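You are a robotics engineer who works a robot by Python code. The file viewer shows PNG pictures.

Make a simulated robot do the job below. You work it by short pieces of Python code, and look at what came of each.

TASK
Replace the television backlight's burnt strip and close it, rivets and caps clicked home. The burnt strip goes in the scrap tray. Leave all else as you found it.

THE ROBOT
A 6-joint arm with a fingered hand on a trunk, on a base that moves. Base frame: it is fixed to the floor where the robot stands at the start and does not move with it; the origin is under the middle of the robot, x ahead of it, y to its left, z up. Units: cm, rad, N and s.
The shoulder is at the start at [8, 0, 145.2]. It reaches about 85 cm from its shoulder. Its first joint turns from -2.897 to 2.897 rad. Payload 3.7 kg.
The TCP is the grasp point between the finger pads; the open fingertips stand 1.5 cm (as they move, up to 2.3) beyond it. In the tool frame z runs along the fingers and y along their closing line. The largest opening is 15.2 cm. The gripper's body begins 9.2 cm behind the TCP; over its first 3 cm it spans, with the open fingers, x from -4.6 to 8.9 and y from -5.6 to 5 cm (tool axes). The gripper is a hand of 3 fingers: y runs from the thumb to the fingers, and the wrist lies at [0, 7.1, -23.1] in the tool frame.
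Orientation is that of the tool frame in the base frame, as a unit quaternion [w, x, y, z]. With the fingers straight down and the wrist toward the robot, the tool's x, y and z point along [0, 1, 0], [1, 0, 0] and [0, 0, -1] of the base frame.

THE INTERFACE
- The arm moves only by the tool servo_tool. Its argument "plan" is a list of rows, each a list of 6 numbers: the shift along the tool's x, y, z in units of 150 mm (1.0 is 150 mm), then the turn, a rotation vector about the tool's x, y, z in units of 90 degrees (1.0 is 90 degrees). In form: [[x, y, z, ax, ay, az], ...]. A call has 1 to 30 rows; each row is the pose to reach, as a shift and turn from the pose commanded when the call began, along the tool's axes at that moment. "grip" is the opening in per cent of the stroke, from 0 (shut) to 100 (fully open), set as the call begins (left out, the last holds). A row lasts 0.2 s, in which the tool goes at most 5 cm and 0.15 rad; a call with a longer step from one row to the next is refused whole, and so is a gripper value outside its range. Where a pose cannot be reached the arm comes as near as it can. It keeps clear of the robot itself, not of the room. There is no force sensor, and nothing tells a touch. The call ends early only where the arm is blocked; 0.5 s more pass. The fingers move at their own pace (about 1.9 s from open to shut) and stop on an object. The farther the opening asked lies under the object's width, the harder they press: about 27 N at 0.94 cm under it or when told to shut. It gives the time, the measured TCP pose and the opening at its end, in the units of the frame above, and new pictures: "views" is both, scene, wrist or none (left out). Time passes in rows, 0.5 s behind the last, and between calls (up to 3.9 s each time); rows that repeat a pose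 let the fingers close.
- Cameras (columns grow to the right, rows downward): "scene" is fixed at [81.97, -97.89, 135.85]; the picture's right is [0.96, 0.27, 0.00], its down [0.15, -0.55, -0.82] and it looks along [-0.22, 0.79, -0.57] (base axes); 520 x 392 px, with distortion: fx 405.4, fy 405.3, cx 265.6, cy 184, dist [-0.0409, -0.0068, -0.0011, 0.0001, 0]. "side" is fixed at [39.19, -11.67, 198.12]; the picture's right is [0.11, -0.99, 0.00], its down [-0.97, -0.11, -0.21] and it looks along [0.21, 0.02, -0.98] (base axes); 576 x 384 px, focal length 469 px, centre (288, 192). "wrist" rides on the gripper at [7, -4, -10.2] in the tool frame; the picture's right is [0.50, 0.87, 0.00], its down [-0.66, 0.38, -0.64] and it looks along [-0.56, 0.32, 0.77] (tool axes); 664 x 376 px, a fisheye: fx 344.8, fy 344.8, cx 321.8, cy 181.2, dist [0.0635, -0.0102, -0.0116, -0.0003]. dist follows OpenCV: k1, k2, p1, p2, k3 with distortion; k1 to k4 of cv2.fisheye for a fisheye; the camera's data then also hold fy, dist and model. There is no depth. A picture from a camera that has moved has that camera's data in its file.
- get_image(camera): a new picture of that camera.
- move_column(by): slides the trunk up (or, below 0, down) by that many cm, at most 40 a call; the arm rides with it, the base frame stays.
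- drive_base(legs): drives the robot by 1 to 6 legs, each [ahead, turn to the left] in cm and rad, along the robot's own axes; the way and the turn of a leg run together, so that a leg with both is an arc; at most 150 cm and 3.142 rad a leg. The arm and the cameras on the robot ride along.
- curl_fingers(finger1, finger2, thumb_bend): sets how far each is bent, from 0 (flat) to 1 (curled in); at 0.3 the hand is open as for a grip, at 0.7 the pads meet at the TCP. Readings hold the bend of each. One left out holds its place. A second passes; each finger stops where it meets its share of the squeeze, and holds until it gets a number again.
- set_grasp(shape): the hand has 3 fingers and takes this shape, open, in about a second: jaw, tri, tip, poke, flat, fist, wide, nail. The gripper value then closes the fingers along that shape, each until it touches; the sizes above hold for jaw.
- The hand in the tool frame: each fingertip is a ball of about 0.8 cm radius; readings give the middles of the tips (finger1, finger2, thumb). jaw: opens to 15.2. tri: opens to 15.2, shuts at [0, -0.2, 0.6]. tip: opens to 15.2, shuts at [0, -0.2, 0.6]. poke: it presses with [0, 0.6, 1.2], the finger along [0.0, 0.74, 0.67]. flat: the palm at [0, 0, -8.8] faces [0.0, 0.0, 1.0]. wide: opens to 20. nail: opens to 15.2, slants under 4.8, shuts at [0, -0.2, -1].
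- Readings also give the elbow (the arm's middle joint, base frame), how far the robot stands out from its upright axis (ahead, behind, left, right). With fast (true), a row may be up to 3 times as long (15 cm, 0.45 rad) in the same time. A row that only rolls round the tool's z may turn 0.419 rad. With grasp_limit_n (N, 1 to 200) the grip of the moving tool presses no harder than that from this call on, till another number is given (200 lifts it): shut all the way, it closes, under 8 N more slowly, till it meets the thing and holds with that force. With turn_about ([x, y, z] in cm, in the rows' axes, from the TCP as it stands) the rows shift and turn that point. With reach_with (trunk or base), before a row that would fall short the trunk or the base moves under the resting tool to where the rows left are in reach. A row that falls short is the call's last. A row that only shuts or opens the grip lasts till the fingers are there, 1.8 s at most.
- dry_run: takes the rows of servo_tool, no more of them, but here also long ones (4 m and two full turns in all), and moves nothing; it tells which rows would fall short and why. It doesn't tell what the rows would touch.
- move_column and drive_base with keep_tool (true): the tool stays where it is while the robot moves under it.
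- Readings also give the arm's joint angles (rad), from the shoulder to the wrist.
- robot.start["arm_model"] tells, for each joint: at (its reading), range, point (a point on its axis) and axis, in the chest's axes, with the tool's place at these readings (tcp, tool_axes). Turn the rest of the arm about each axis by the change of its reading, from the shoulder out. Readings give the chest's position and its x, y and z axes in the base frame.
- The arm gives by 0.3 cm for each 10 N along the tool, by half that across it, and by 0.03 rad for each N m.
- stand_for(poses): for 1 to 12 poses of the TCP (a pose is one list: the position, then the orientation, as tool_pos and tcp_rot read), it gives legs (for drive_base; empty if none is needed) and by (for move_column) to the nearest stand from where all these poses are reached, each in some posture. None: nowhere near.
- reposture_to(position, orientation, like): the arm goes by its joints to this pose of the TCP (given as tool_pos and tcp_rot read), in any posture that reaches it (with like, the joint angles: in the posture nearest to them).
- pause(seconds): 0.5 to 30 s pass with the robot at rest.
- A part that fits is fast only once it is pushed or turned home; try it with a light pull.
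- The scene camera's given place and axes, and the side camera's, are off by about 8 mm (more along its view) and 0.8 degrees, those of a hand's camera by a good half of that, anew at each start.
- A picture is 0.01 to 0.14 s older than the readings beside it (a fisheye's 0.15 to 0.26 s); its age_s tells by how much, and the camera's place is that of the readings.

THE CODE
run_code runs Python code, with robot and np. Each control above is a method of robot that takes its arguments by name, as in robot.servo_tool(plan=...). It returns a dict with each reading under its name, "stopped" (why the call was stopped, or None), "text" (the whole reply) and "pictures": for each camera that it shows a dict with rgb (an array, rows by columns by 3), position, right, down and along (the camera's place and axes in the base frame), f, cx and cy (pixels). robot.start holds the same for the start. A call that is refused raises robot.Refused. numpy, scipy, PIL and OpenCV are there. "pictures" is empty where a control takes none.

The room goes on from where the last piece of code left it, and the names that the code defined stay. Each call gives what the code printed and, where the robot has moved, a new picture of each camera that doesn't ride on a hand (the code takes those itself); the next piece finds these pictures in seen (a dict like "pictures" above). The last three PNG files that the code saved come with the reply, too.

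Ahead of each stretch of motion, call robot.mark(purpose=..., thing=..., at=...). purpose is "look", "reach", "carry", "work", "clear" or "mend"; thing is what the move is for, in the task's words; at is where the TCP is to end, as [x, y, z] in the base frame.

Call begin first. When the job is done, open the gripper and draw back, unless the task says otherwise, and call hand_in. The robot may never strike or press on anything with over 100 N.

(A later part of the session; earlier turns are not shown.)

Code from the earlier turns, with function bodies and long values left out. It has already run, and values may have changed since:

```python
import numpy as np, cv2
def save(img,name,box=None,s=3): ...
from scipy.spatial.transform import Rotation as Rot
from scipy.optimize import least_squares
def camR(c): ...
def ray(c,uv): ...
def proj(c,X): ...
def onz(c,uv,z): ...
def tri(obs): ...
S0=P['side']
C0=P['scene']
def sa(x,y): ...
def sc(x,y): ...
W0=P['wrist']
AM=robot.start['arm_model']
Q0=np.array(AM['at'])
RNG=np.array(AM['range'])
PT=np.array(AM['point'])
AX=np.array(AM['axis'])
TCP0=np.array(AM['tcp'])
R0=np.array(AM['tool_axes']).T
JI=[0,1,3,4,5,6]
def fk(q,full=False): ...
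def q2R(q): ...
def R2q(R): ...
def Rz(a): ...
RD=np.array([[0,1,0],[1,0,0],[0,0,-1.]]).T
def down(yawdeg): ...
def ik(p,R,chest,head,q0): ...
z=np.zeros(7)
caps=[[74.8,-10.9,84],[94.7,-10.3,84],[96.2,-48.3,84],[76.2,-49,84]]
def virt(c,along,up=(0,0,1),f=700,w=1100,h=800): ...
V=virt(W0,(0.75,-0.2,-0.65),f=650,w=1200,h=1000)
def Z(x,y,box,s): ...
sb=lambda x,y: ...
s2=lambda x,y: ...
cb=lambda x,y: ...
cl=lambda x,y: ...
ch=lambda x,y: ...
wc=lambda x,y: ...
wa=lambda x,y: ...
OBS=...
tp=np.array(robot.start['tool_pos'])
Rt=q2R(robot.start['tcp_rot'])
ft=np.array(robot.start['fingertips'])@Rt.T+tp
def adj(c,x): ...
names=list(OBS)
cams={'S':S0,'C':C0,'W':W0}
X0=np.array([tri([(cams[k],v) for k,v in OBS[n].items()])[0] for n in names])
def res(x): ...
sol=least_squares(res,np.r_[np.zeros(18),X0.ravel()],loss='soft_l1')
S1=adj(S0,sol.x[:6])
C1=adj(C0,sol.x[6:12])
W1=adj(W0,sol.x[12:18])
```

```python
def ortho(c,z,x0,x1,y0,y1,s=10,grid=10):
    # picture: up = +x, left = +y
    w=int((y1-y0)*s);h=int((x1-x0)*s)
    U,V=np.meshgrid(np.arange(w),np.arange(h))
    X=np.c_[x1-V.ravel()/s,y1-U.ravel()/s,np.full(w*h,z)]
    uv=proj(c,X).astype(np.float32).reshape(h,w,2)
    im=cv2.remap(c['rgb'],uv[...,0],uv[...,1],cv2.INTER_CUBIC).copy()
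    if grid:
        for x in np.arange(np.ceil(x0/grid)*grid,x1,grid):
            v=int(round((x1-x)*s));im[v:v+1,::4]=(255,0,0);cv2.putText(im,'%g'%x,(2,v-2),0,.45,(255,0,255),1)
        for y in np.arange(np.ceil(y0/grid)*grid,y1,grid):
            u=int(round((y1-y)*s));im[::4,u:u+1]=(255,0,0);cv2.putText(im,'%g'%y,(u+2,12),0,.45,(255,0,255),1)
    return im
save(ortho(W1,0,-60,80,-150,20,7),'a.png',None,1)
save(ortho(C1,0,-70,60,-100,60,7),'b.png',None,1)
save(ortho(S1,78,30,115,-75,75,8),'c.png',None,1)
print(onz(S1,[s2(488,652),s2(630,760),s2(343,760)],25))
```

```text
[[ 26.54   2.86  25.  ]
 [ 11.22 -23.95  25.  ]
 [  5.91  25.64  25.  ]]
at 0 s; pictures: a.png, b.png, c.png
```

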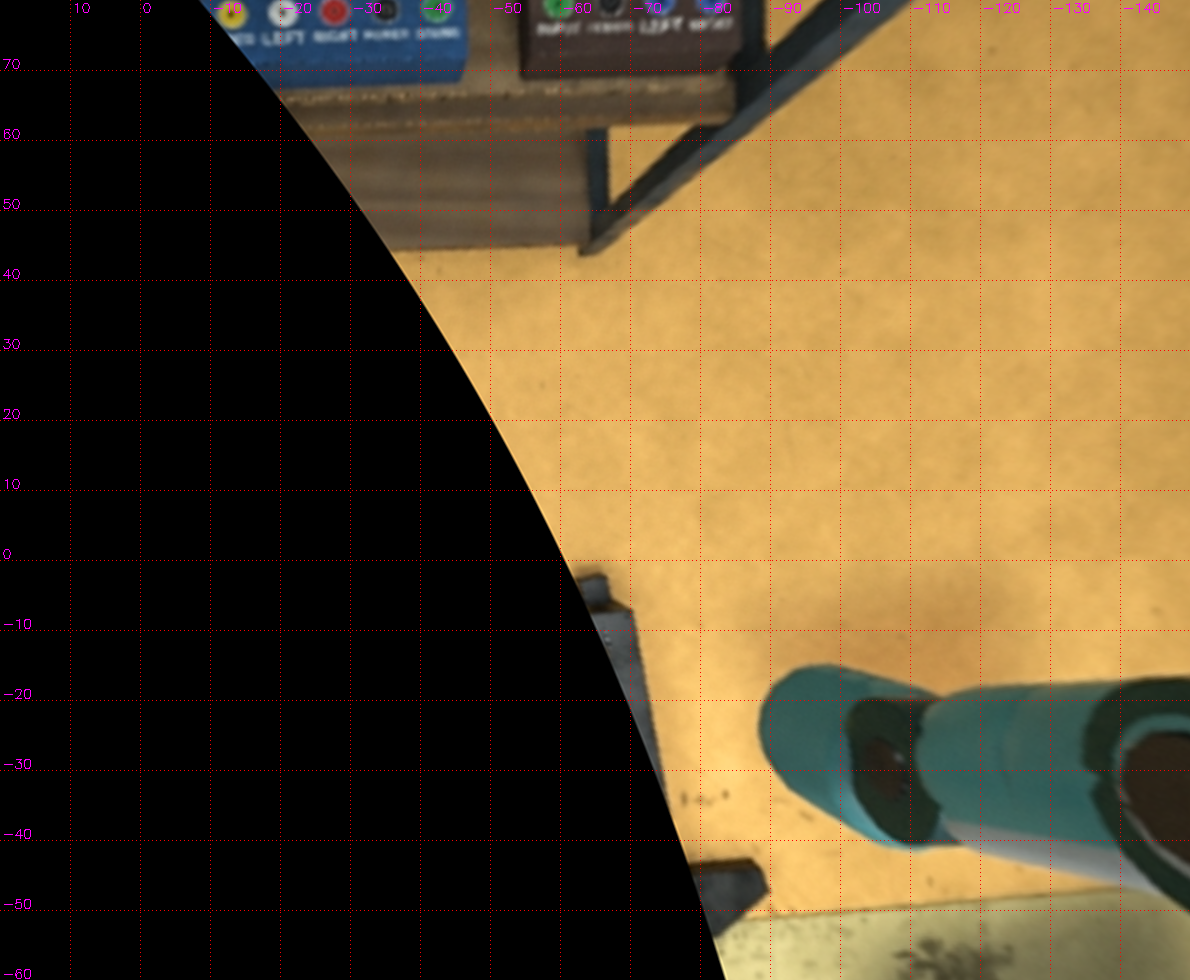

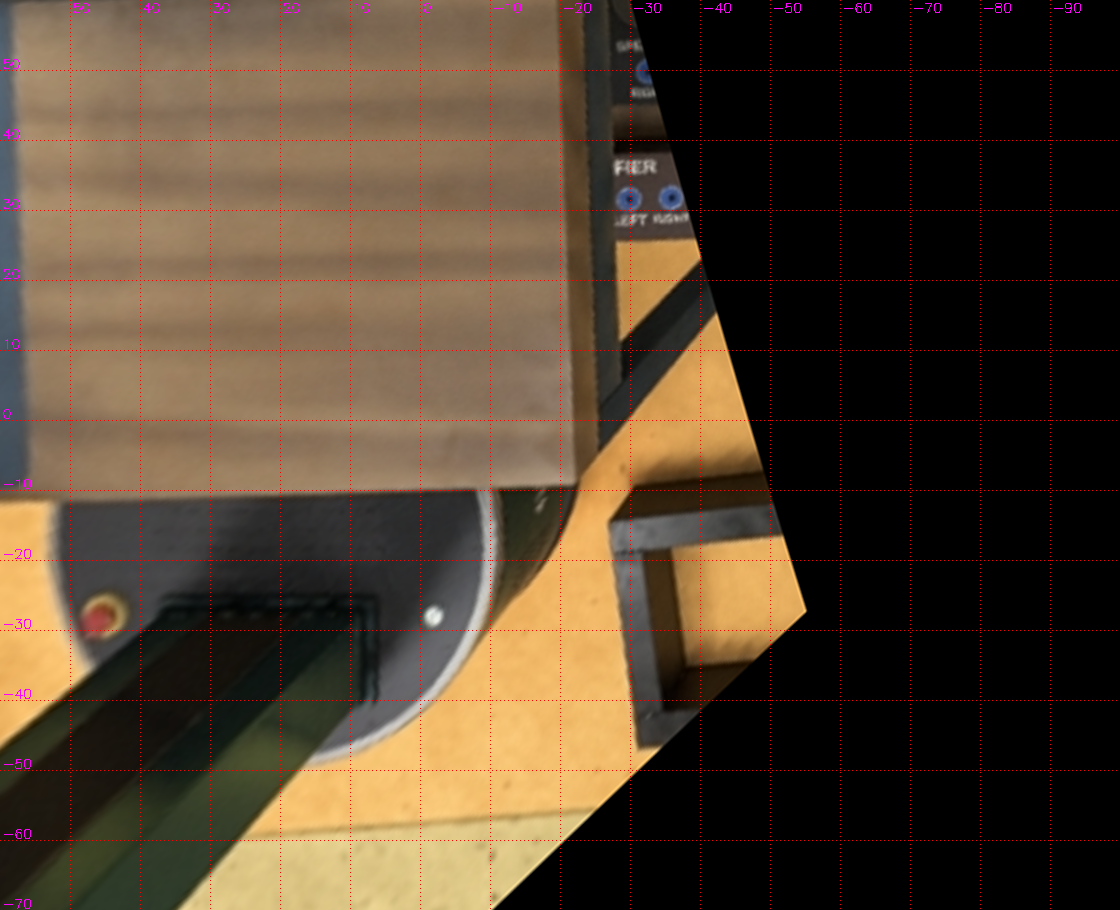

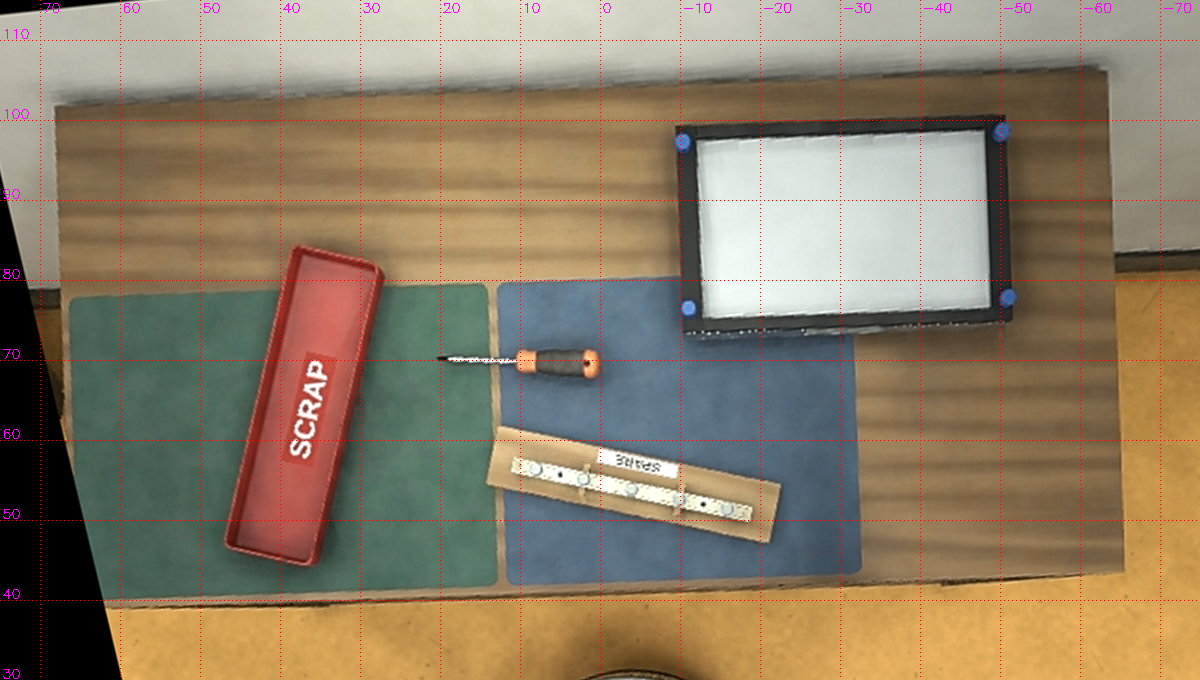

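```python
from scipy.spatial.transform import Slerp
ST=dict(r=robot.start,p=np.array(robot.start['tool_pos'],float),R=q2R(robot.start['tcp_rot']))
def upd(r,sync=False):
    ST['r']=r
    if sync: ST['p']=np.array(r['tool_pos'],float);ST['R']=q2R(r['tcp_rot'])
    return r
def meas(): return np.array(ST['r']['tool_pos'],float),q2R(ST['r']['tcp_rot'])
def ori(yaw,tilt=0,az=0):
    # tool y along base angle yaw; fingers then lean by tilt toward base angle az
    a=np.radians(az);ax=np.array([np.sin(a),-np.cos(a),0])
    return Rot.from_rotvec(ax*np.radians(tilt)).as_matrix()@down(yaw)
def path(wps,v=4.0,w=0.13,blend=3.0,start=None,ease=2.0):
    p0,R0_=(ST['p'],ST['R']) if start is None else start
    Ps=[p0];Rs=[R0_]
    for p,R in wps: Ps.append(np.array(p,float));Rs.append(Rs[-1] if R is None else R)
    L=[max(np.linalg.norm(Ps[i+1]-Ps[i])/v,Rot.from_matrix(Rs[i].T@Rs[i+1]).magnitude()/w,1e-3) for i in range(len(wps))]
    T=np.r_[0,np.cumsum(L)];dt=0.02
    n=int(np.ceil(T[-1]/dt))+1;t=np.linspace(0,T[-1],n)
    pp=np.array([np.interp(t,T,np.array(Ps)[:,k]) for k in range(3)]).T
    qq=Slerp(T,Rot.from_matrix(np.array(Rs)))(t).as_quat()
    for i in range(1,n):
        if qq[i]@qq[i-1]<0: qq[i]=-qq[i]
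    k=max(int(ease/dt),1);ker=np.ones(k)/k
    A=np.c_[pp,qq];A=np.r_[np.repeat(A[:1],k,0),A,np.repeat(A[-1:],k,0)]
    A=np.array([np.convolve(A[:,j],ker,'valid') for j in range(7)]).T
    N=max(int(np.ceil(len(A)*dt-0.2)),1);idx=np.round(np.linspace(0,len(A)-1,N+1)).astype(int)[1:]
    return [(A[i,:3],Rot.from_quat(A[i,3:]).as_matrix()) for i in idx]
def rows(poses,p0=None,R0_=None):
    if p0 is None:p0,R0_=ST['p'],ST['R']
    return [list(map(float,np.r_[R0_.T@(p-p0)/15,Rot.from_matrix(R0_.T@R).as_rotvec()/(np.pi/2)])) for p,R in poses]
def chest():
    r=ST['r'];a=np.array(r['chest axes'][0]);return np.array(r['chest position'],float),np.arctan2(a[1],a[0])
def sim(poses,ch=None,hd=None,q=None,every=3,show=True):
    if ch is None: ch,hd=chest()
    q=np.array(ST['r']['joint angles'] if q is None else q,float);worst=0
    for i,(p,R) in enumerate(poses):
        qn,e=ik(p,R,ch,hd,q);dq=np.abs(qn-q).max();q=qn;worst=max(worst,e)
        if show and (i%every==0 or i==len(poses)-1 or e>0.05):
            pts=fk(q,True)[2];el=Rz(hd)@pts[3]+ch;wr=Rz(hd)@pts[5]+ch
            print(i,p.round(1),'q',q[JI],'e%.2f dq%.2f'%(e,dq),'el',el.round(0),'wr',wr.round(0))
    return q,worst
def run(poses,**kw):
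    r=None
    nch=int(np.ceil(len(poses)/30));sz=int(np.ceil(len(poses)/nch))
    for i in range(0,len(poses),sz):
        part=poses[i:i+sz];k=dict(kw)
        if i+sz<len(poses): k.pop('views',None)
        r=upd(robot.servo_tool(plan=rows(part),**k))
        if r['stopped']:
            print('STOPPED',r['text']);upd(r,True);return r
        ST['p'],ST['R']=part[-1]
    p,R=meas()
    print('t',r['time_s'],'at',p,'err',p-ST['p'],'rot %.3f'%Rot.from_matrix(R@ST['R'].T).magnitude(),'gap',r['finger_gap'],'q',np.array(r['joint angles'])[JI])
    return r
def go(wps,v=4.0,w=0.13,ease=2.0,**kw): return run(path(wps,v,w,ease=ease),**kw)
hd=-0.3;chs=np.array([13,-12,145.1])
p0=chs+Rz(hd)@TCP0;Rs=Rz(hd)@R0;print(p0)
for sg in (1,-1):
    print('dir',sg)
    ps=path([((35,-45,110),down(-17+sg*50)),((48,-30,117),down(-17+sg*100))],start=(p0,Rs))
    q,_=sim(ps,chs,hd,Q0)
    ch2=chs-[0,0,27]
    ps=path([((62,-20,92),down(sg*130)),((75,-11,88),down(sg*150))],start=(np.array([48,-30,90.]),down(-17+sg*100)))
    sim(ps,ch2,hd,q)
```

```text
[ 20.81 -54.57  92.32]
dir 1
0 [ 21.3 -54.2  92.9] q [ 1.09  0.39  1.36 -0.69 -1.99 -1.34] e0.00 dq0.04 el [ 23. -30. 115.] wr [ 28. -56. 116.]
1 [ 22.8 -53.2  94.8] q [ 1.05  0.35  1.48 -0.72 -2.01 -1.43] e0.63 dq0.11 el [ 24. -29. 114.] wr [ 30. -55. 117.]
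2 [ 24.8 -51.9  97.3] q [ 1.    0.3   1.61 -0.75 -2.01 -1.56] e1.83 dq0.14 el [ 24. -27. 114.] wr [ 31. -52. 119.]
3 [ 26.9 -50.5  99.8] q [ 0.94  0.27  1.74 -0.77 -2.01 -1.69] e2.91 dq0.13 el [ 25. -26. 113.] wr [ 33. -50. 121.]
4 [ 28.9 -49.1 102.4] q [ 0.88  0.24  1.86 -0.8  -2.01 -1.8 ] e3.89 dq0.12 el [ 25. -25. 113.] wr [ 34. -47. 123.]
5 [ 30.9 -47.8 104.9] q [ 0.81  0.22  1.96 -0.82 -2.01 -1.91] e4.84 dq0.11 el [ 25. -24. 113.] wr [ 36. -45. 125.]
6 [ 33.  -46.4 107.5] q [ 0.74  0.22  2.05 -0.84 -2.01 -2.02] e5.79 dq0.11 el [ 26. -24. 113.] wr [ 37. -43. 127.]
7 [ 34.9 -44.8 109.6] q [ 0.66  0.21  2.13 -0.86 -2.01 -2.11] e6.57 dq0.09 el [ 27. -23. 112.] wr [ 39. -40. 128.]
8 [ 36.8 -42.9 111. ] q [ 0.58  0.2   2.2  -0.87 -2.01 -2.17] e7.05 dq0.08 el [ 27. -22. 112.] wr [ 40. -38. 129.]
9 [ 38.7 -40.7 112. ] q [ 0.49  0.18  2.25 -0.87 -2.01 -2.23] e7.39 dq0.09 el [ 27. -21. 112.] wr [ 41. -35. 130.]
10 [ 40.6 -38.6 113. ] q [ 0.39  0.17  2.3  -0.88 -2.01 -2.28] e7.73 dq0.09 el [ 28. -20. 112.] wr [ 42. -32. 130.]
11 [ 42.4 -36.4 114. ] q [ 0.29  0.17  2.33 -0.88 -2.01 -2.33] e8.05 dq0.10 el [ 28. -20. 112.] wr [ 44. -30. 131.]
12 [ 44.3 -34.2 115. ] q [ 0.19  0.18  2.35 -0.89 -2.01 -2.37] e8.35 dq0.10 el [ 29. -19. 112.] wr [ 45. -27. 132.]
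13 [ 46.2 -32.1 116. ] q [ 0.09  0.21  2.36 -0.9  -2.01 -2.42] e8.59 dq0.10 el [ 30. -18. 112.] wr [ 46. -25. 133.]
14 [ 47.6 -30.5 116.8] q [ 0.02  0.23  2.36 -0.91 -2.01 -2.45] e8.71 dq0.07 el [ 31. -18. 113.] wr [ 47. -23. 133.]
15 [ 48. -30. 117.] q [ 0.    0.24  2.36 -0.91 -2.01 -2.46] e8.74 dq0.02 el [ 31. -18. 113.] wr [ 47. -23. 133.]
0 [ 48.5 -29.6  90.1] q [-0.02  0.25  2.36 -0.9  -2.01 -2.47] e8.61 dq0.02 el [ 32. -18.  86.] wr [ 48. -22. 106.]
1 [ 50.  -28.6  90.3] q [-0.07  0.28  2.33 -0.89 -2.01 -2.5 ] e8.17 dq0.05 el [ 33. -17.  86.] wr [ 49. -21. 107.]
2 [ 52.1 -27.1  90.6] q [-0.13  0.33  2.29 -0.86 -2.01 -2.53] e7.48 dq0.06 el [ 35. -17.  87.] wr [ 51. -20. 108.]
3 [ 54.2 -25.6  90.9] q [-0.18  0.38  2.25 -0.82 -2.01 -2.57] e6.69 dq0.05 el [ 36. -16.  88.] wr [ 52. -18. 109.]
4 [ 56.4 -24.   91.2] q [-0.22  0.43  2.2  -0.77 -2.01 -2.61] e5.81 dq0.05 el [ 38. -16.  89.] wr [ 54. -17. 110.]
5 [ 58.5 -22.5  91.5] q [-0.26  0.49  2.15 -0.72 -2.01 -2.66] e4.83 dq0.06 el [ 40. -15.  90.] wr [ 55. -16. 111.]
6 [ 60.6 -21.   91.8] q [-0.29  0.54  2.1  -0.65 -2.01 -2.69] e3.77 dq0.06 el [ 41. -15.  91.] wr [ 57. -15. 112.]
7 [ 63.1 -19.2  91.5] q [-0.32  0.6   2.02 -0.59 -2.01 -2.71] e2.22 dq0.07 el [ 43. -14.  92.] wr [ 59. -14. 113.]
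9 [ 69.1 -15.1  89.8] q [-0.39  0.69  1.8  -0.49 -1.91 -2.68] e0.00 dq0.13 el [ 45. -12.  94.] wr [ 64. -11. 113.]
12 [ 75. -11.  88.] q [-0.44  0.79  1.5  -0.41 -1.69 -2.65] e0.00 dq0.04 el [ 47. -11.  97.] wr [ 69.  -7. 111.]
dir -1
0 [ 21.3 -54.2  92.9] q [ 1.1   0.4   1.33 -0.67 -2.01 -1.28] e0.32 dq0.03 el [ 23. -31. 115.] wr [ 28. -57. 116.]
1 [ 22.7 -53.3  94.7] q [ 1.1   0.41  1.31 -0.64 -2.01 -1.2 ] e3.45 dq0.08 el [ 24. -31. 115.] wr [ 28. -57. 115.]
2 [ 24.8 -51.9  97.3] q [ 1.08  0.44  1.22 -0.58 -2.01 -1.06] e7.79 dq0.14 el [ 24. -32. 116.] wr [ 29. -58. 115.]
3 [ 26.8 -50.5  99.8] q [ 0.99  1.08  0.03 -0.4  -1.91 -0.6 ] e9.95 dq1.19 el [ 30. -45. 132.] wr [ 36. -66. 118.]
4 [ 28.9 -49.1 102.4] q [ 0.95  1.12  0.03 -0.31 -2.01 -0.47] e10.99 dq0.13 el [ 31. -45. 133.] wr [ 38. -66. 120.]
5 [ 31.  -47.7 105. ] q [ 0.93  1.13  0.03 -0.21 -2.01 -0.33] e12.53 dq0.14 el [ 32. -45. 134.] wr [ 39. -66. 120.]
6 [ 33.  -46.4 107.5] q [ 0.89  1.14  0.03 -0.1  -2.01 -0.16] e14.45 dq0.17 el [ 33. -45. 134.] wr [ 41. -66. 121.]
7 [ 35.  -44.8 109.6] q [ 0.83  1.16  0.03  0.03 -2.01  0.04] e16.27 dq0.20 el [ 34. -44. 135.] wr [ 44. -65. 122.]
8 [ 36.9 -42.8 111. ] q [ 0.77  1.17  0.03  0.16 -2.01  0.27] e17.64 dq0.23 el [ 36. -43. 135.] wr [ 48. -63. 122.]
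9 [ 38.7 -40.7 112. ] q [ 0.7   1.19  0.03  0.29 -2.01  0.5 ] e18.59 dq0.23 el [ 38. -42. 136.] wr [ 51. -62. 123.]
10 [ 40.6 -38.5 113. ] q [ 0.63  1.21  0.03  0.41 -2.01  0.73] e19.26 dq0.23 el [ 40. -41. 137.] wr [ 55. -60. 125.]
11 [ 42.5 -36.4 114. ] q [ 0.58  1.25  0.03  0.51 -2.01  0.93] e19.76 dq0.20 el [ 42. -40. 138.] wr [ 58. -59. 127.]
12 [ 44.3 -34.2 115. ] q [ 0.52  1.29  0.03  0.6  -2.01  1.12] e20.23 dq0.18 el [ 44. -39. 139.] wr [ 60. -57. 129.]
13 [ 46.2 -32.  116.1] q [ 0.47  1.33  0.03  0.67 -2.01  1.29] e20.80 dq0.17 el [ 45. -38. 140.] wr [ 63. -55. 131.]
14 [ 47.6 -30.5 116.8] q [ 0.44  1.36  0.03  0.71 -2.01  1.4 ] e21.30 dq0.11 el [ 46. -37. 141.] wr [ 64. -54. 133.]
15 [ 48. -30. 117.] q [ 0.43  1.37  0.03  0.71 -2.    1.44] e21.49 dq0.04 el [ 46. -37. 142.] wr [ 65. -54. 134.]
0 [ 48.7 -29.5  90.1] q [ 0.4   1.37  0.03  0.72 -1.98  1.47] e21.40 dq0.03 el [ 47. -36. 115.] wr [ 66. -53. 107.]
1 [ 50.9 -27.9  90.4] q [ 0.33  1.39  0.03  0.72 -1.92  1.57] e21.04 dq0.09 el [ 48. -34. 115.] wr [ 69. -49. 108.]
2 [ 53.9 -25.8  90.8] q [ 0.23  1.42  0.03  0.72 -1.83  1.69] e20.29 dq0.12 el [ 50. -32. 116.] wr [ 72. -44. 110.]
3 [ 57.  -23.6  91.3] q [ 0.13  1.44  0.03  0.7  -1.74  1.81] e19.26 dq0.12 el [ 52. -29. 117.] wr [ 75. -39. 111.]
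4 [ 60.  -21.4  91.7] q [ 0.05  1.46  0.03  0.67 -1.65  1.92] e18.00 dq0.11 el [ 53. -26. 118.] wr [ 77. -35. 113.]
5 [ 63.1 -19.2  91.5] q [-0.04  1.47  0.03  0.63 -1.55  2.03] e16.53 dq0.11 el [ 54. -23. 118.] wr [ 79. -30. 113.]
6 [ 66.1 -17.1  90.7] q [-0.11  1.47  0.03  0.59 -1.43  2.14] e14.95 dq0.12 el [ 54. -21. 118.] wr [ 80. -26. 113.]
7 [ 69.2 -15.   89.8] q [-0.18  1.46  0.03  0.53 -1.3   2.26] e13.16 dq0.12 el [ 55. -19. 118.] wr [ 80. -22. 112.]
8 [ 72.2 -13.   88.9] q [-0.24  1.45  0.03  0.47 -1.19  2.37] e11.24 dq0.12 el [ 55. -16. 117.] wr [ 81. -18. 112.]
9 [ 74.3 -11.5  88.2] q [-0.28  1.44  0.03  0.42 -1.1   2.47] e9.75 dq0.09 el [ 55. -15. 117.] wr [ 81. -16. 111.]
10 [ 75. -11.  88.] q [-0.29  1.44  0.03  0.4  -1.08  2.49] e9.25 dq0.03 el [ 55. -15. 117.] wr [ 81. -15. 111.]
at 0 s; pictures: none, as the robot has not moved
```

```python
robot.mark(purpose="reach",thing="television backlight",at=[26.8,-53.1,92.4])
r=upd(robot.drive_base(legs=[[0,-0.765],[17.5,0],[0,0.615]]),True)
print(r['text'])
```

```text
time_s: 6.6
tool_pos: [-6.47, -47.35, 92.38]
tcp_rot: [0.0, 0.922, 0.388, 0.0]
finger_gap: 15.2
shape: jaw
bend: [0.3, 0.3, 0.3]
fingertips: [[7.29, 4.16, 0.6], [-7.32, 4.23, 0.61], [-0.01, -8.44, 0.63]]
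joint angles: [1.108, 0.398, 0.0, 1.319, -0.677, -1.977, -1.302]
elbow: [6.74, -27.13, 114.91]
trunk travel left (down, up): [-81.2, 2.8]
robot x, y, heading: [6.18, -6.22, -0.779]
stands out: [32.8, 26.8, 30.4, 46.9]
chest position: [5.97, -5.84, 145.14]
chest axes: [[0.7143, -0.6999, 0.0001], [0.6999, 0.7143, 0.0001], [-0.0001, 0.0, 1.0]]
stopped in leg 2: the robot was blocked (the scanner: something stands in the base's way); the commanded pose is now the measured one
at 7 s; pictures: scene, side
```

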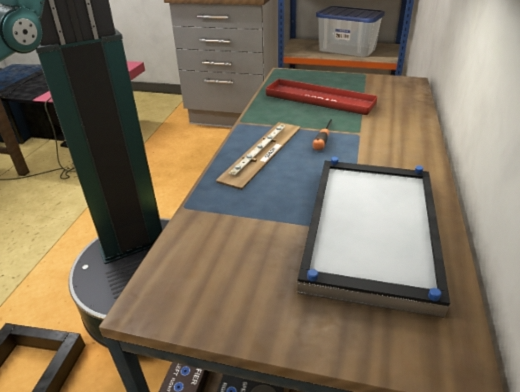

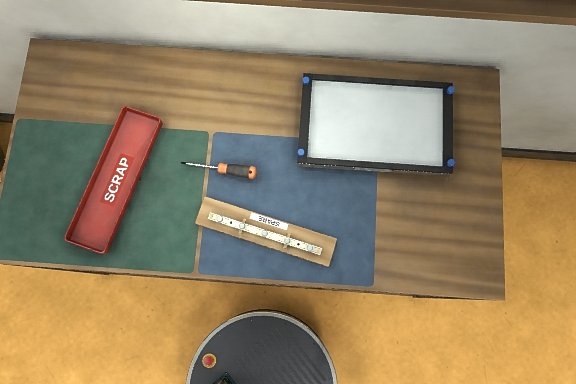

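```python
def wimg():
    r=robot.get_image(camera='wrist');c=r['pictures']['wrist'];c['tp'],c['tR']=meas();c['r']=ST['r'];return c
Wa=wimg()
save(Wa['rgb'],'a.png',None,1.5)
save(ortho(Wa,0,-80,70,-150,10,7),'b.png',None,1)
def fix(c,c1):
    d=dict(c1);d['rgb']=c['rgb'];return d
save(ortho(fix(seen['scene'],C1),0,-70,30,-70,30,10),'c.png',None,1)
print(robot.stand_for(poses=[[88,-10,84]+R2q(down(165))])['text'])
for x in (80,82,84,86):
  for y in (-10,-30):
    print(x,y,robot.stand_for(poses=[[x,y,84]+R2q(down(165))])['text'].replace('\n',' '))
```

```text
legs: None
by: None
80 -10 legs: [[0.0, -1.571], [-7.5, 0.0], [0.0, 1.833]] by: -40.0
80 -30 legs: None by: None
82 -10 legs: [[0.0, -1.571], [-7.5, 0.0], [0.0, 1.833]] by: -40.0
82 -30 legs: None by: None
84 -10 legs: None by: None
84 -30 legs: None by: None
86 -10 legs: None by: None
86 -30 legs: None by: None
at 7 s; pictures: scene, side, a.png, b.png, c.png
```

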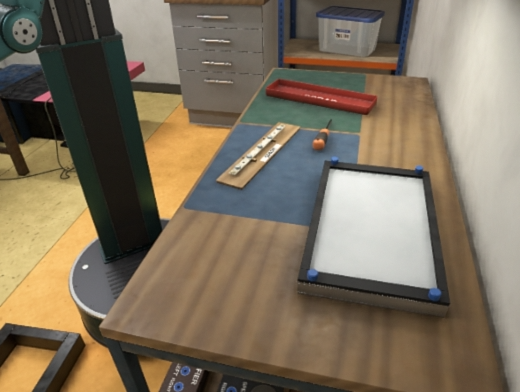

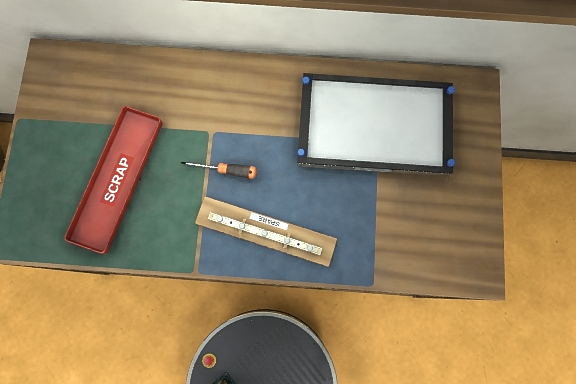

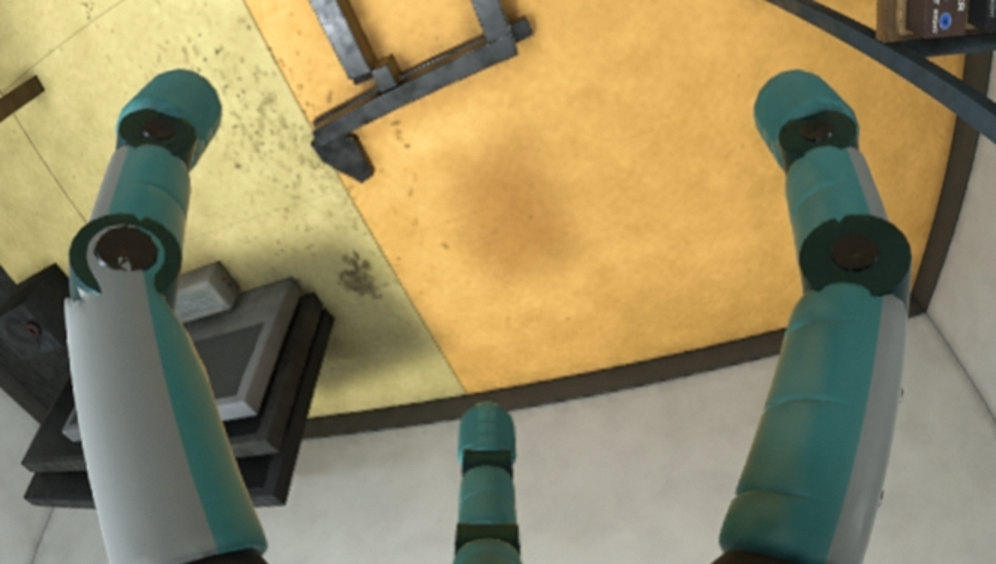

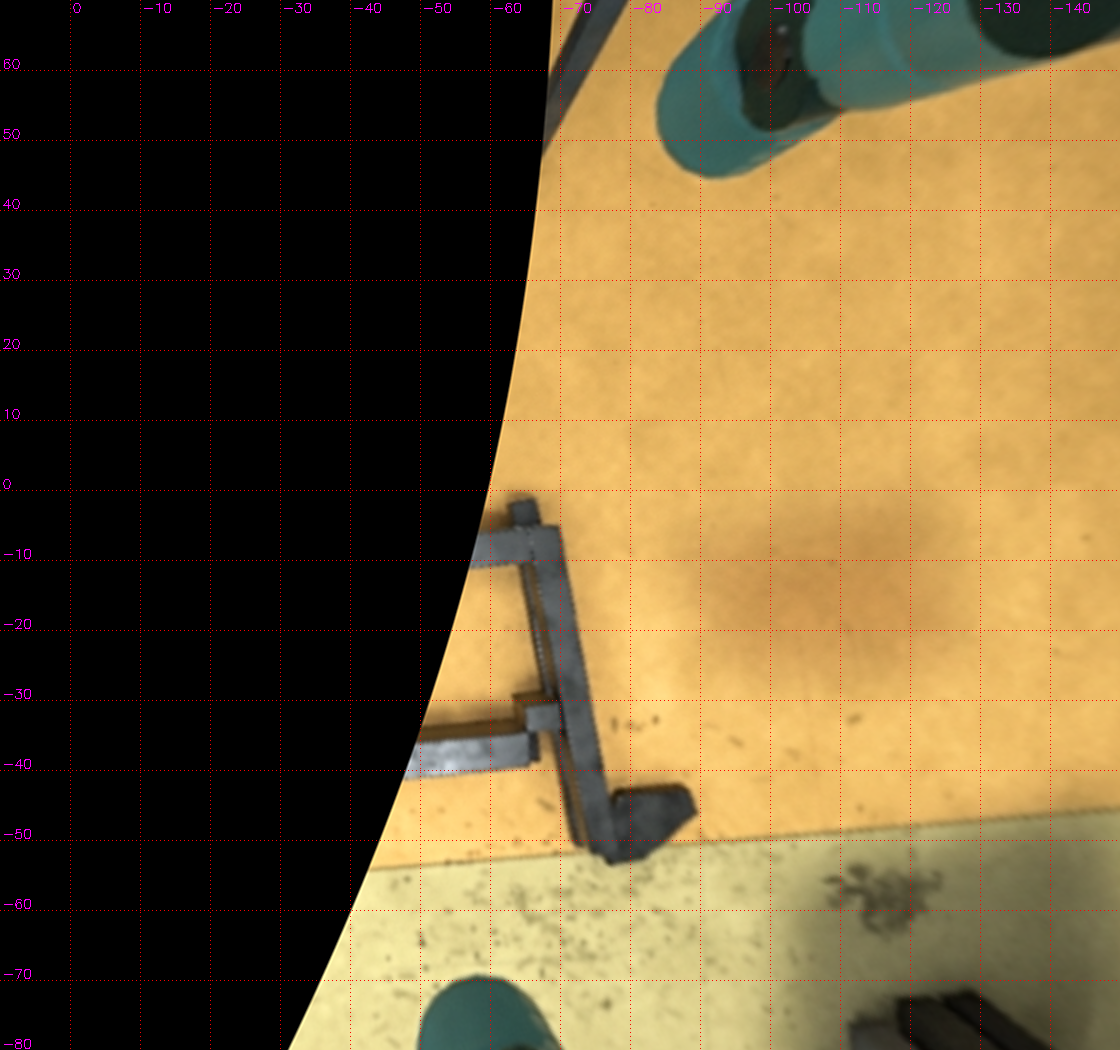

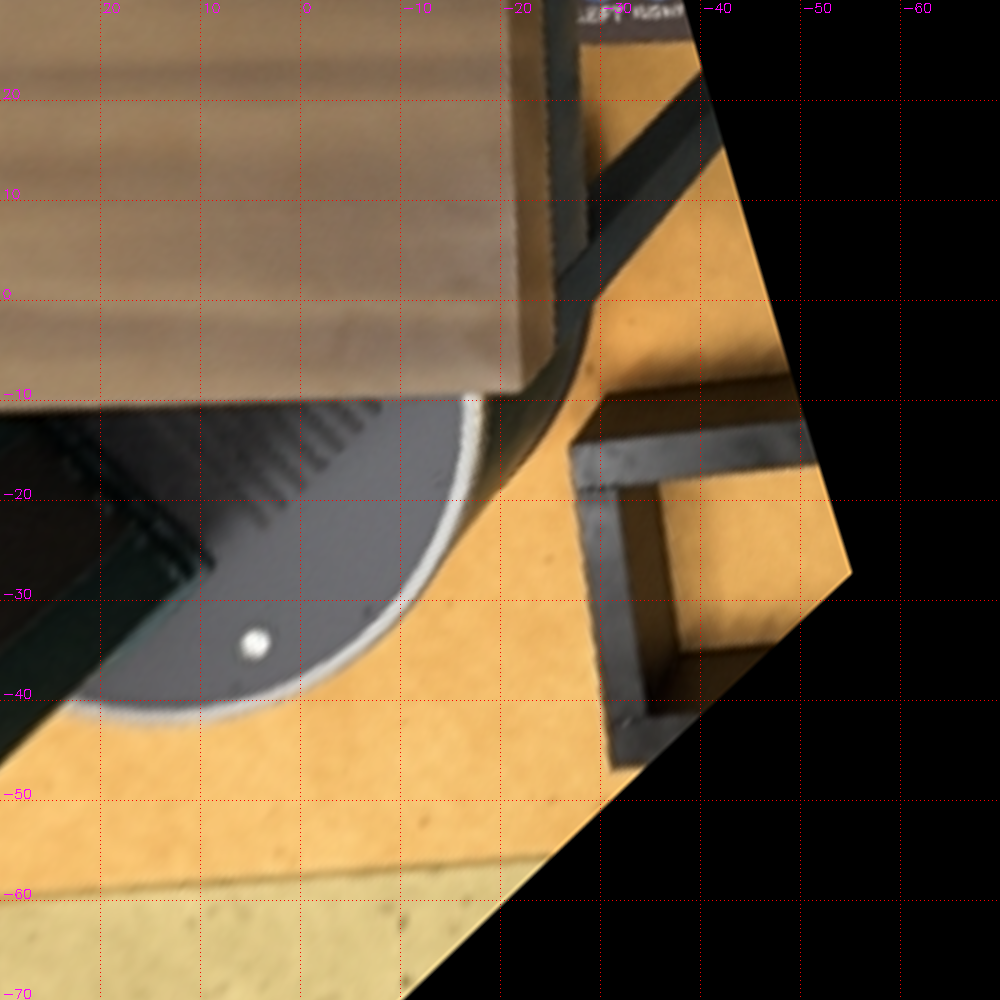

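```python
robot.mark(purpose="reach",thing="television backlight",at=[19.5,-51.0,92.4])
r=upd(robot.drive_base(legs=[[0,0.27],[6.6,0.2]]),True)
print(r['text'])
```

```text
time_s: 8.8
tool_pos: [-6.02, -47.61, 92.38]
tcp_rot: [0.0, 0.92, 0.393, 0.0]
finger_gap: 15.2
shape: jaw
bend: [0.3, 0.3, 0.3]
fingertips: [[7.29, 4.16, 0.6], [-7.32, 4.23, 0.61], [-0.01, -8.44, 0.63]]
joint angles: [1.108, 0.398, 0.0, 1.319, -0.677, -1.977, -1.302]
elbow: [6.87, -26.9, 115.11]
trunk travel left (down, up): [-81.2, 2.8]
robot x, y, heading: [6.06, -5.75, -0.766]
stands out: [32.8, 26.8, 30.4, 46.9]
chest position: [5.98, -5.85, 145.14]
chest axes: [[0.723, -0.6908, 0.0], [0.6908, 0.723, 0.0001], [-0.0001, -0.0001, 1.0]]
stopped in leg 1: the robot was blocked (the scanner: something stands in the base's way); the commanded pose is now the measured one
at 9 s; pictures: scene, side
```

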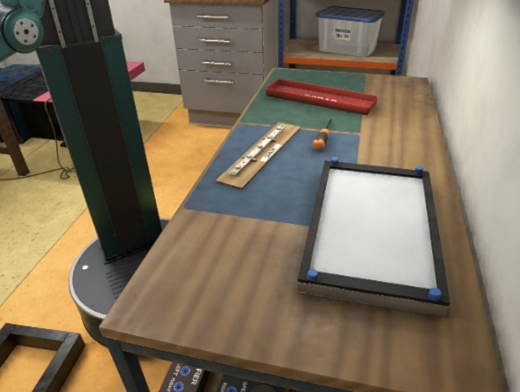

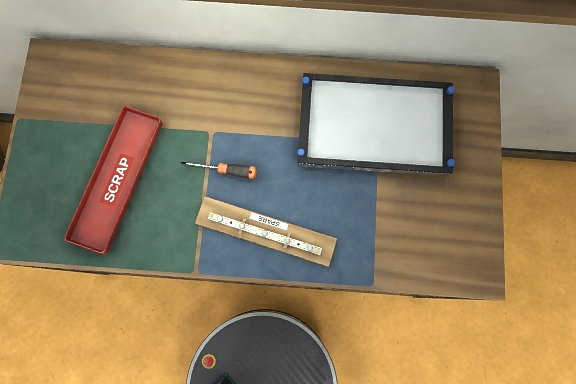

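```python
save(seen['scene']['rgb'],'a.png',(20,220,180,392),6)
save(seen['side']['rgb'],'b.png',(170,280,360,384),6)
save(np.clip(np.abs(seen['scene']['rgb'].astype(int)-C0['rgb'])*3,0,255).astype(np.uint8),'c.png',None,2)
```

```text
at 9 s; pictures: a.png, b.png, c.png
```

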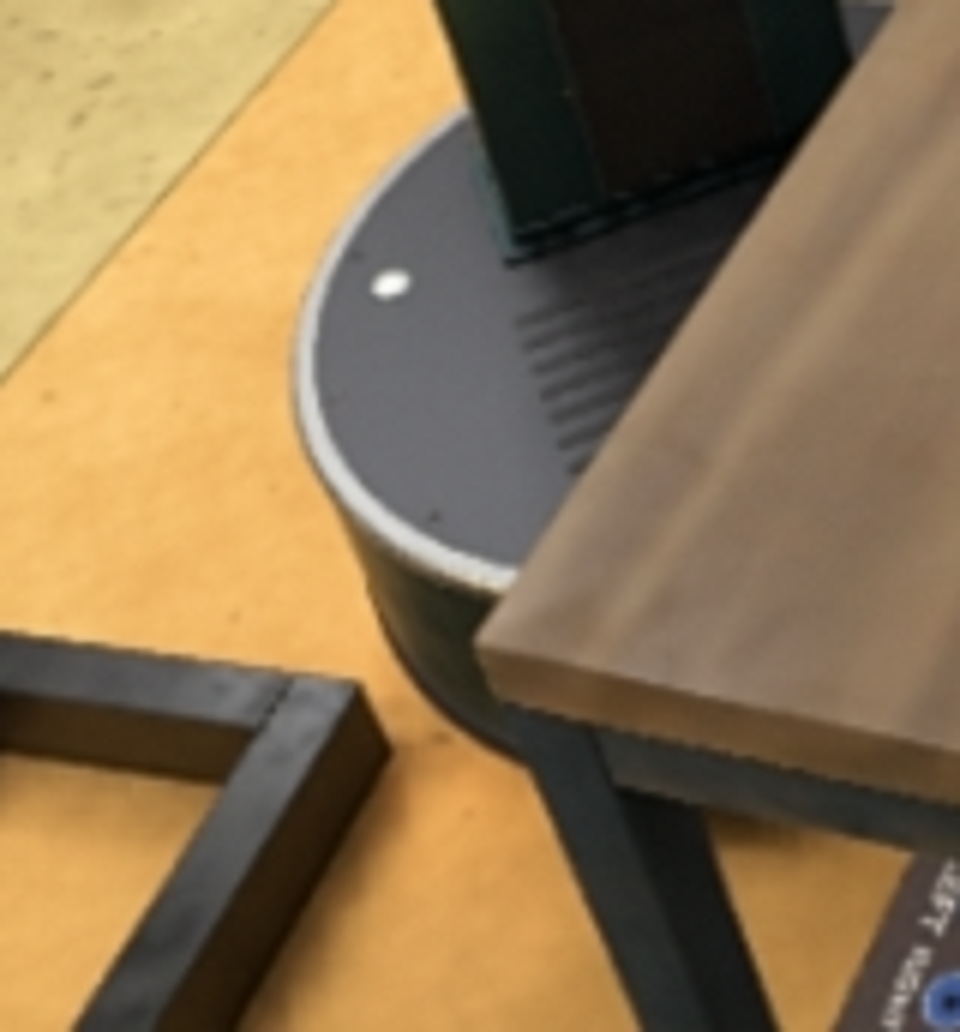

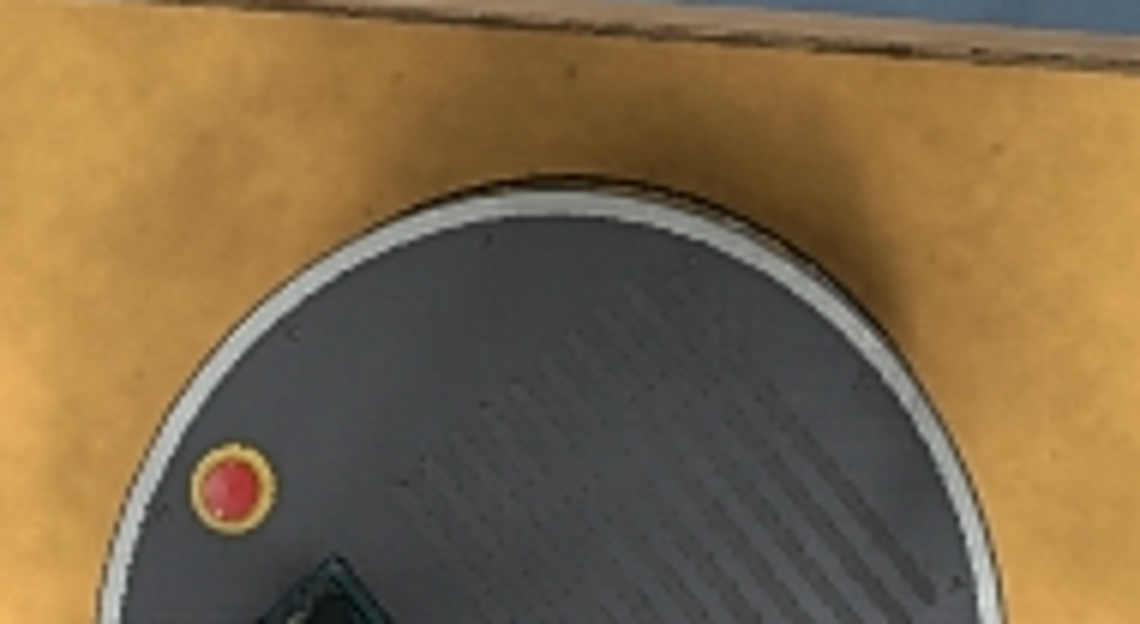

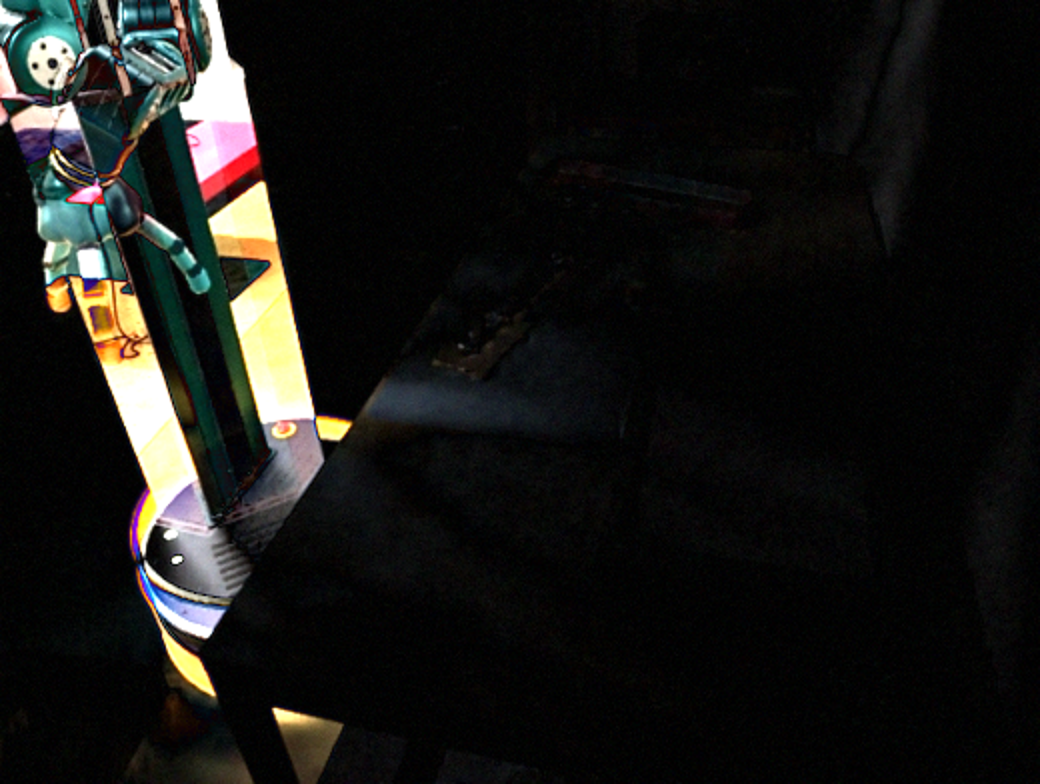

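```python
robot.mark(purpose="mend",thing="way to the television backlight",at=[17.2,-49.3,92.4])
r=upd(robot.drive_base(legs=[[-4.5,0],[0,0.41],[10.0,0]]),True)
print(r['text'])
```

```text
time_s: 14.0
tool_pos: [1.86, -46.19, 92.28]
tcp_rot: [0.0, 0.861, 0.509, 0.0]
finger_gap: 15.2
shape: jaw
bend: [0.3, 0.3, 0.3]
fingertips: [[7.29, 4.16, 0.6], [-7.32, 4.23, 0.61], [-0.01, -8.44, 0.63]]
joint angles: [1.108, 0.398, 0.0, 1.319, -0.677, -1.977, -1.302]
elbow: [9.16, -23.34, 114.98]
trunk travel left (down, up): [-81.2, 2.8]
robot x, y, heading: [2.6, -2.64, -0.501]
stands out: [32.8, 26.8, 30.4, 46.9]
chest position: [2.79, -2.9, 145.18]
chest axes: [[0.8761, -0.4821, 0.0], [0.4821, 0.8761, 0.0001], [-0.0001, -0.0001, 1.0]]
stopped in leg 2: the robot was blocked (the scanner: something stands in the base's way); the commanded pose is now the measured one
at 14 s; pictures: scene, side
```

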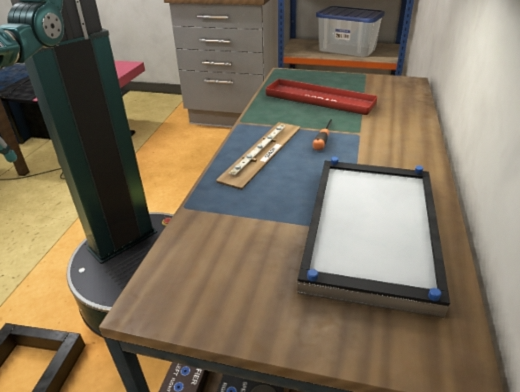

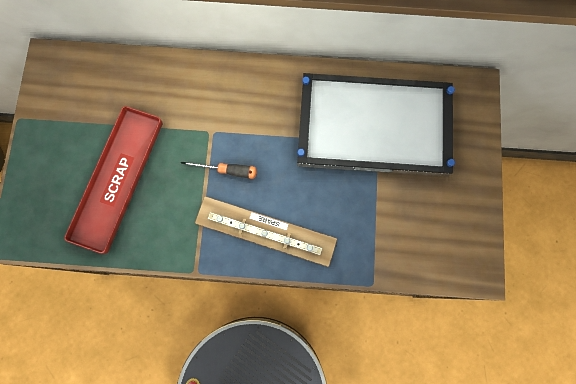

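```python
robot.mark(purpose="mend",thing="way to the television backlight",at=[19.5,-50.5,92.4])
r=upd(robot.drive_base(legs=[[-6.5,0],[0,0.30],[17.2,-0.45],[0,0.33]]),True)
print(r['text'])
```

```text
time_s: 18.6
tool_pos: [18.96, -49.91, 92.36]
tcp_rot: [0.0, 0.816, 0.578, 0.001]
finger_gap: 15.2
shape: jaw
bend: [0.3, 0.3, 0.3]
fingertips: [[7.29, 4.16, 0.6], [-7.32, 4.23, 0.61], [-0.01, -8.44, 0.63]]
joint angles: [1.11, 0.398, 0.0, 1.319, -0.677, -1.976, -1.302]
elbow: [22.22, -25.81, 115.16]
trunk travel left (down, up): [-81.2, 2.8]
robot x, y, heading: [12.87, -7.24, -0.334]
stands out: [32.8, 26.8, 30.4, 46.9]
chest position: [12.85, -7.05, 145.15]
chest axes: [[0.9432, -0.3321, 0.0003], [0.3321, 0.9432, 0.0002], [-0.0004, -0.0001, 1.0]]
at 19 s; pictures: scene, side
```

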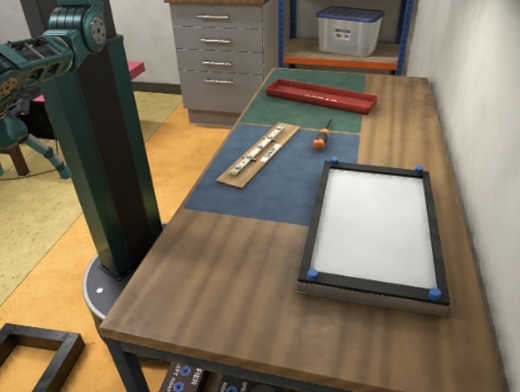

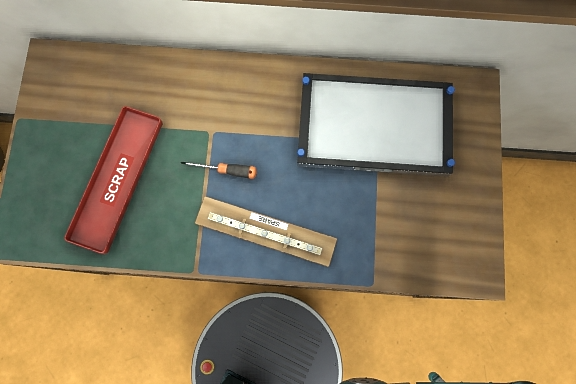

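```python
def ikbest(p,R,z,q0=None):
    ch,hd=chest();ch=np.array([ch[0],ch[1],z])
    sh=ch+Rz(hd)@[8,0,0];az=np.arctan2(p[1]-sh[1],p[0]-sh[0])
    best=None
    for q7 in ((-2.5,-1.5) if q0 is None else (None,)):
        s=np.array([hd-az,0.7,0,1.2,-0.4,-1.4,q7]) if q0 is None else q0
        q,e=ik(p,R,ch,hd,s)
        if best is None or e<best[1]-1e-3: best=(q,e)
        if e<0.02:break
    q,e=best;pts=fk(q,True)[2]
    return q,e,Rz(hd)@pts[3]+ch,Rz(hd)@pts[5]+ch
def zr(p,R,zs=range(100,149,4),q0=None):
    out=[]
    for z in zs:
        q,e,el,wr=ikbest(np.array(p,float),R,z,q0)
        if e<0.05: out.append((z,q,el))
    if not out: print(p,'none');return
    print(np.array(p),'z',out[0][0],out[-1][0],'q',out[0][1][JI],out[-1][1][JI],'elbow',out[0][2].round(0))
for p,yaw in (((50,-30,92),60),((55,-32,90),70),((60,-30,90),90),((73.5,-30,83),120),((73.5,-30,83),140),((74.9,-11,83.3),150),((76.2,-49.3,83.3),130),((80,-43,83.3),135),((63.7,35.7,82),200),((53.6,-4,80),140),((64,-47,79.5),30),((64,-47,79.5),90)):
    print(yaw,end=' ');zr(p,down(yaw))
```

```text
60 [ 50 -30  92] z 140 148 q [ 0.07  0.22  1.78 -0.76 -1.97 -1.77] [ 0.07  0.18  1.52 -0.71 -1.75 -1.57] elbow [ 30. -14. 107.]
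70 [ 55 -32  90] z 132 148 q [ 0.06  0.39  1.75 -0.77 -1.97 -2.  ] [ 0.06  0.32  1.25 -0.7  -1.53 -1.61] elbow [ 35. -16. 102.]
90 [ 60 -30  90] z 124 148 q [-0.02  0.55  1.81 -0.73 -1.99 -2.33] [-0.02  0.37  1.16 -0.68 -1.34 -1.8 ] elbow [ 40. -16.  97.]
120 [ 73.5 -30.   83. ] z 100 136 q [-0.06  1.11  1.34 -0.49 -1.87 -2.66] [-0.06  0.78  0.62 -0.59 -0.94 -2.13] elbow [ 51. -19.  88.]
140 [ 73.5 -30.   83. ] z 100 140 q [-0.02  1.08  1.42 -0.25 -1.83 -2.91] [-0.02  0.82  0.35 -0.46 -0.56 -2.44] elbow [ 51. -20.  87.]
150 [ 74.9 -11.   83.3] z 100 140 q [-0.38  1.05  1.52 -0.38 -1.93 -2.83] [-0.38  0.65  0.72 -0.49 -0.82 -2.33] elbow [52. -8. 86.]
130 (76.2, -49.3, 83.3) none
135 (80, -43, 83.3) none
200 [63.7 35.7 82. ] z 100 124 q [-1.2   1.24  0.97 -0.32 -1.58 -2.74] [-1.2   0.97  0.63 -0.38 -1.01 -2.52] elbow [42. 16. 92.]
140 [53.6 -4.  80. ] z 120 148 q [-0.69  0.16  2.21 -0.63 -1.9  -2.44] [-0.69  0.06  1.21 -0.72 -1.01 -1.78] elbow [29. -7. 87.]
30 [ 64.  -47.   79.5] z 108 108 q [ 0.26  1.28  0.45 -0.68 -1.99 -1.32] [ 0.26  1.28  0.45 -0.68 -1.99 -1.32] elbow [ 48. -29. 102.]
90 [ 64.  -47.   79.5] z 100 132 q [ 0.27  1.08  1.26 -0.58 -1.84 -2.48] [ 0.27  0.94  0.3  -0.72 -0.93 -1.82] elbow [ 46. -28.  87.]
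at 19 s; pictures: none, as the robot has not moved
```

```python
ps=path([((36,-42,90),down(18)),((55,-29,87.5),down(76))],v=4.2,w=0.135)
q,e=sim(ps,every=4)
if e<0.1:
    robot.mark(purpose="reach",thing="television backlight",at=[55,-29,87.5])
    r=run(ps)
    Wb=wimg();save(Wb['rgb'],'a.png',None,2)
    V=virt(Wb,np.array([73,-30,80])-Wb['position'],f=1400,w=1300,h=700);save(V['rgb'],'b.png',None,1)
    print(r['text'])
```

```text
0 [ 19.8 -49.5  92.2] q [ 1.09  0.38  1.34 -0.68 -1.98 -1.31] e0.00 dq0.02 el [ 23. -26. 115.] wr [ 26. -52. 115.]
4 [ 32.2 -43.7  90.5] q [ 0.71  0.24  1.49 -0.7  -1.92 -1.41] e0.00 dq0.11 el [ 26. -20. 113.] wr [ 39. -43. 114.]
8 [ 43.  -37.2  89.1] q [ 0.35  0.19  1.51 -0.7  -1.79 -1.5 ] e0.00 dq0.08 el [ 28. -16. 112.] wr [ 48. -33. 112.]
12 [ 52.7 -30.6  87.8] q [ 0.05  0.23  1.4  -0.7  -1.6  -1.63] e0.00 dq0.07 el [ 31. -14. 113.] wr [ 55. -24. 111.]
14 [ 55.  -29.   87.5] q [-0.01  0.26  1.35 -0.7  -1.55 -1.66] e0.00 dq0.01 el [ 32. -14. 113.] wr [ 57. -22. 111.]
t 22.1 at [ 55.09 -29.01  87.4 ] err [ 0.09 -0.01 -0.1 ] rot 0.003 gap 15.2 q [-0.01  0.26  1.35 -0.7  -1.54 -1.66]
time_s: 22.1
tool_pos: [55.09, -29.01, 87.4]
tcp_rot: [0.001, 0.123, 0.992, 0.0]
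finger_gap: 15.2
shape: jaw
bend: [0.3, 0.3, 0.3]
fingertips: [[7.29, 4.16, 0.6], [-7.32, 4.23, 0.61], [-0.01, -8.44, 0.63]]
joint angles: [-0.009, 0.258, 0.0, 1.346, -0.696, -1.541, -1.656]
elbow: [31.82, -13.88, 113.27]
joints allow a turn about the tool's z of: [1.047, -1.222]
trunk travel left (down, up): [-81.2, 2.8]
robot x, y, heading: [12.87, -7.24, -0.334]
stands out: [55.2, 26.8, 30.4, 30.4]
chest position: [12.87, -7.04, 145.15]
chest axes: [[0.9431, -0.3324, 0.0002], [0.3324, 0.9431, 0.0001], [-0.0002, 0.0, 1.0]]
at 22 s; pictures: scene, side, a.png, b.png
```

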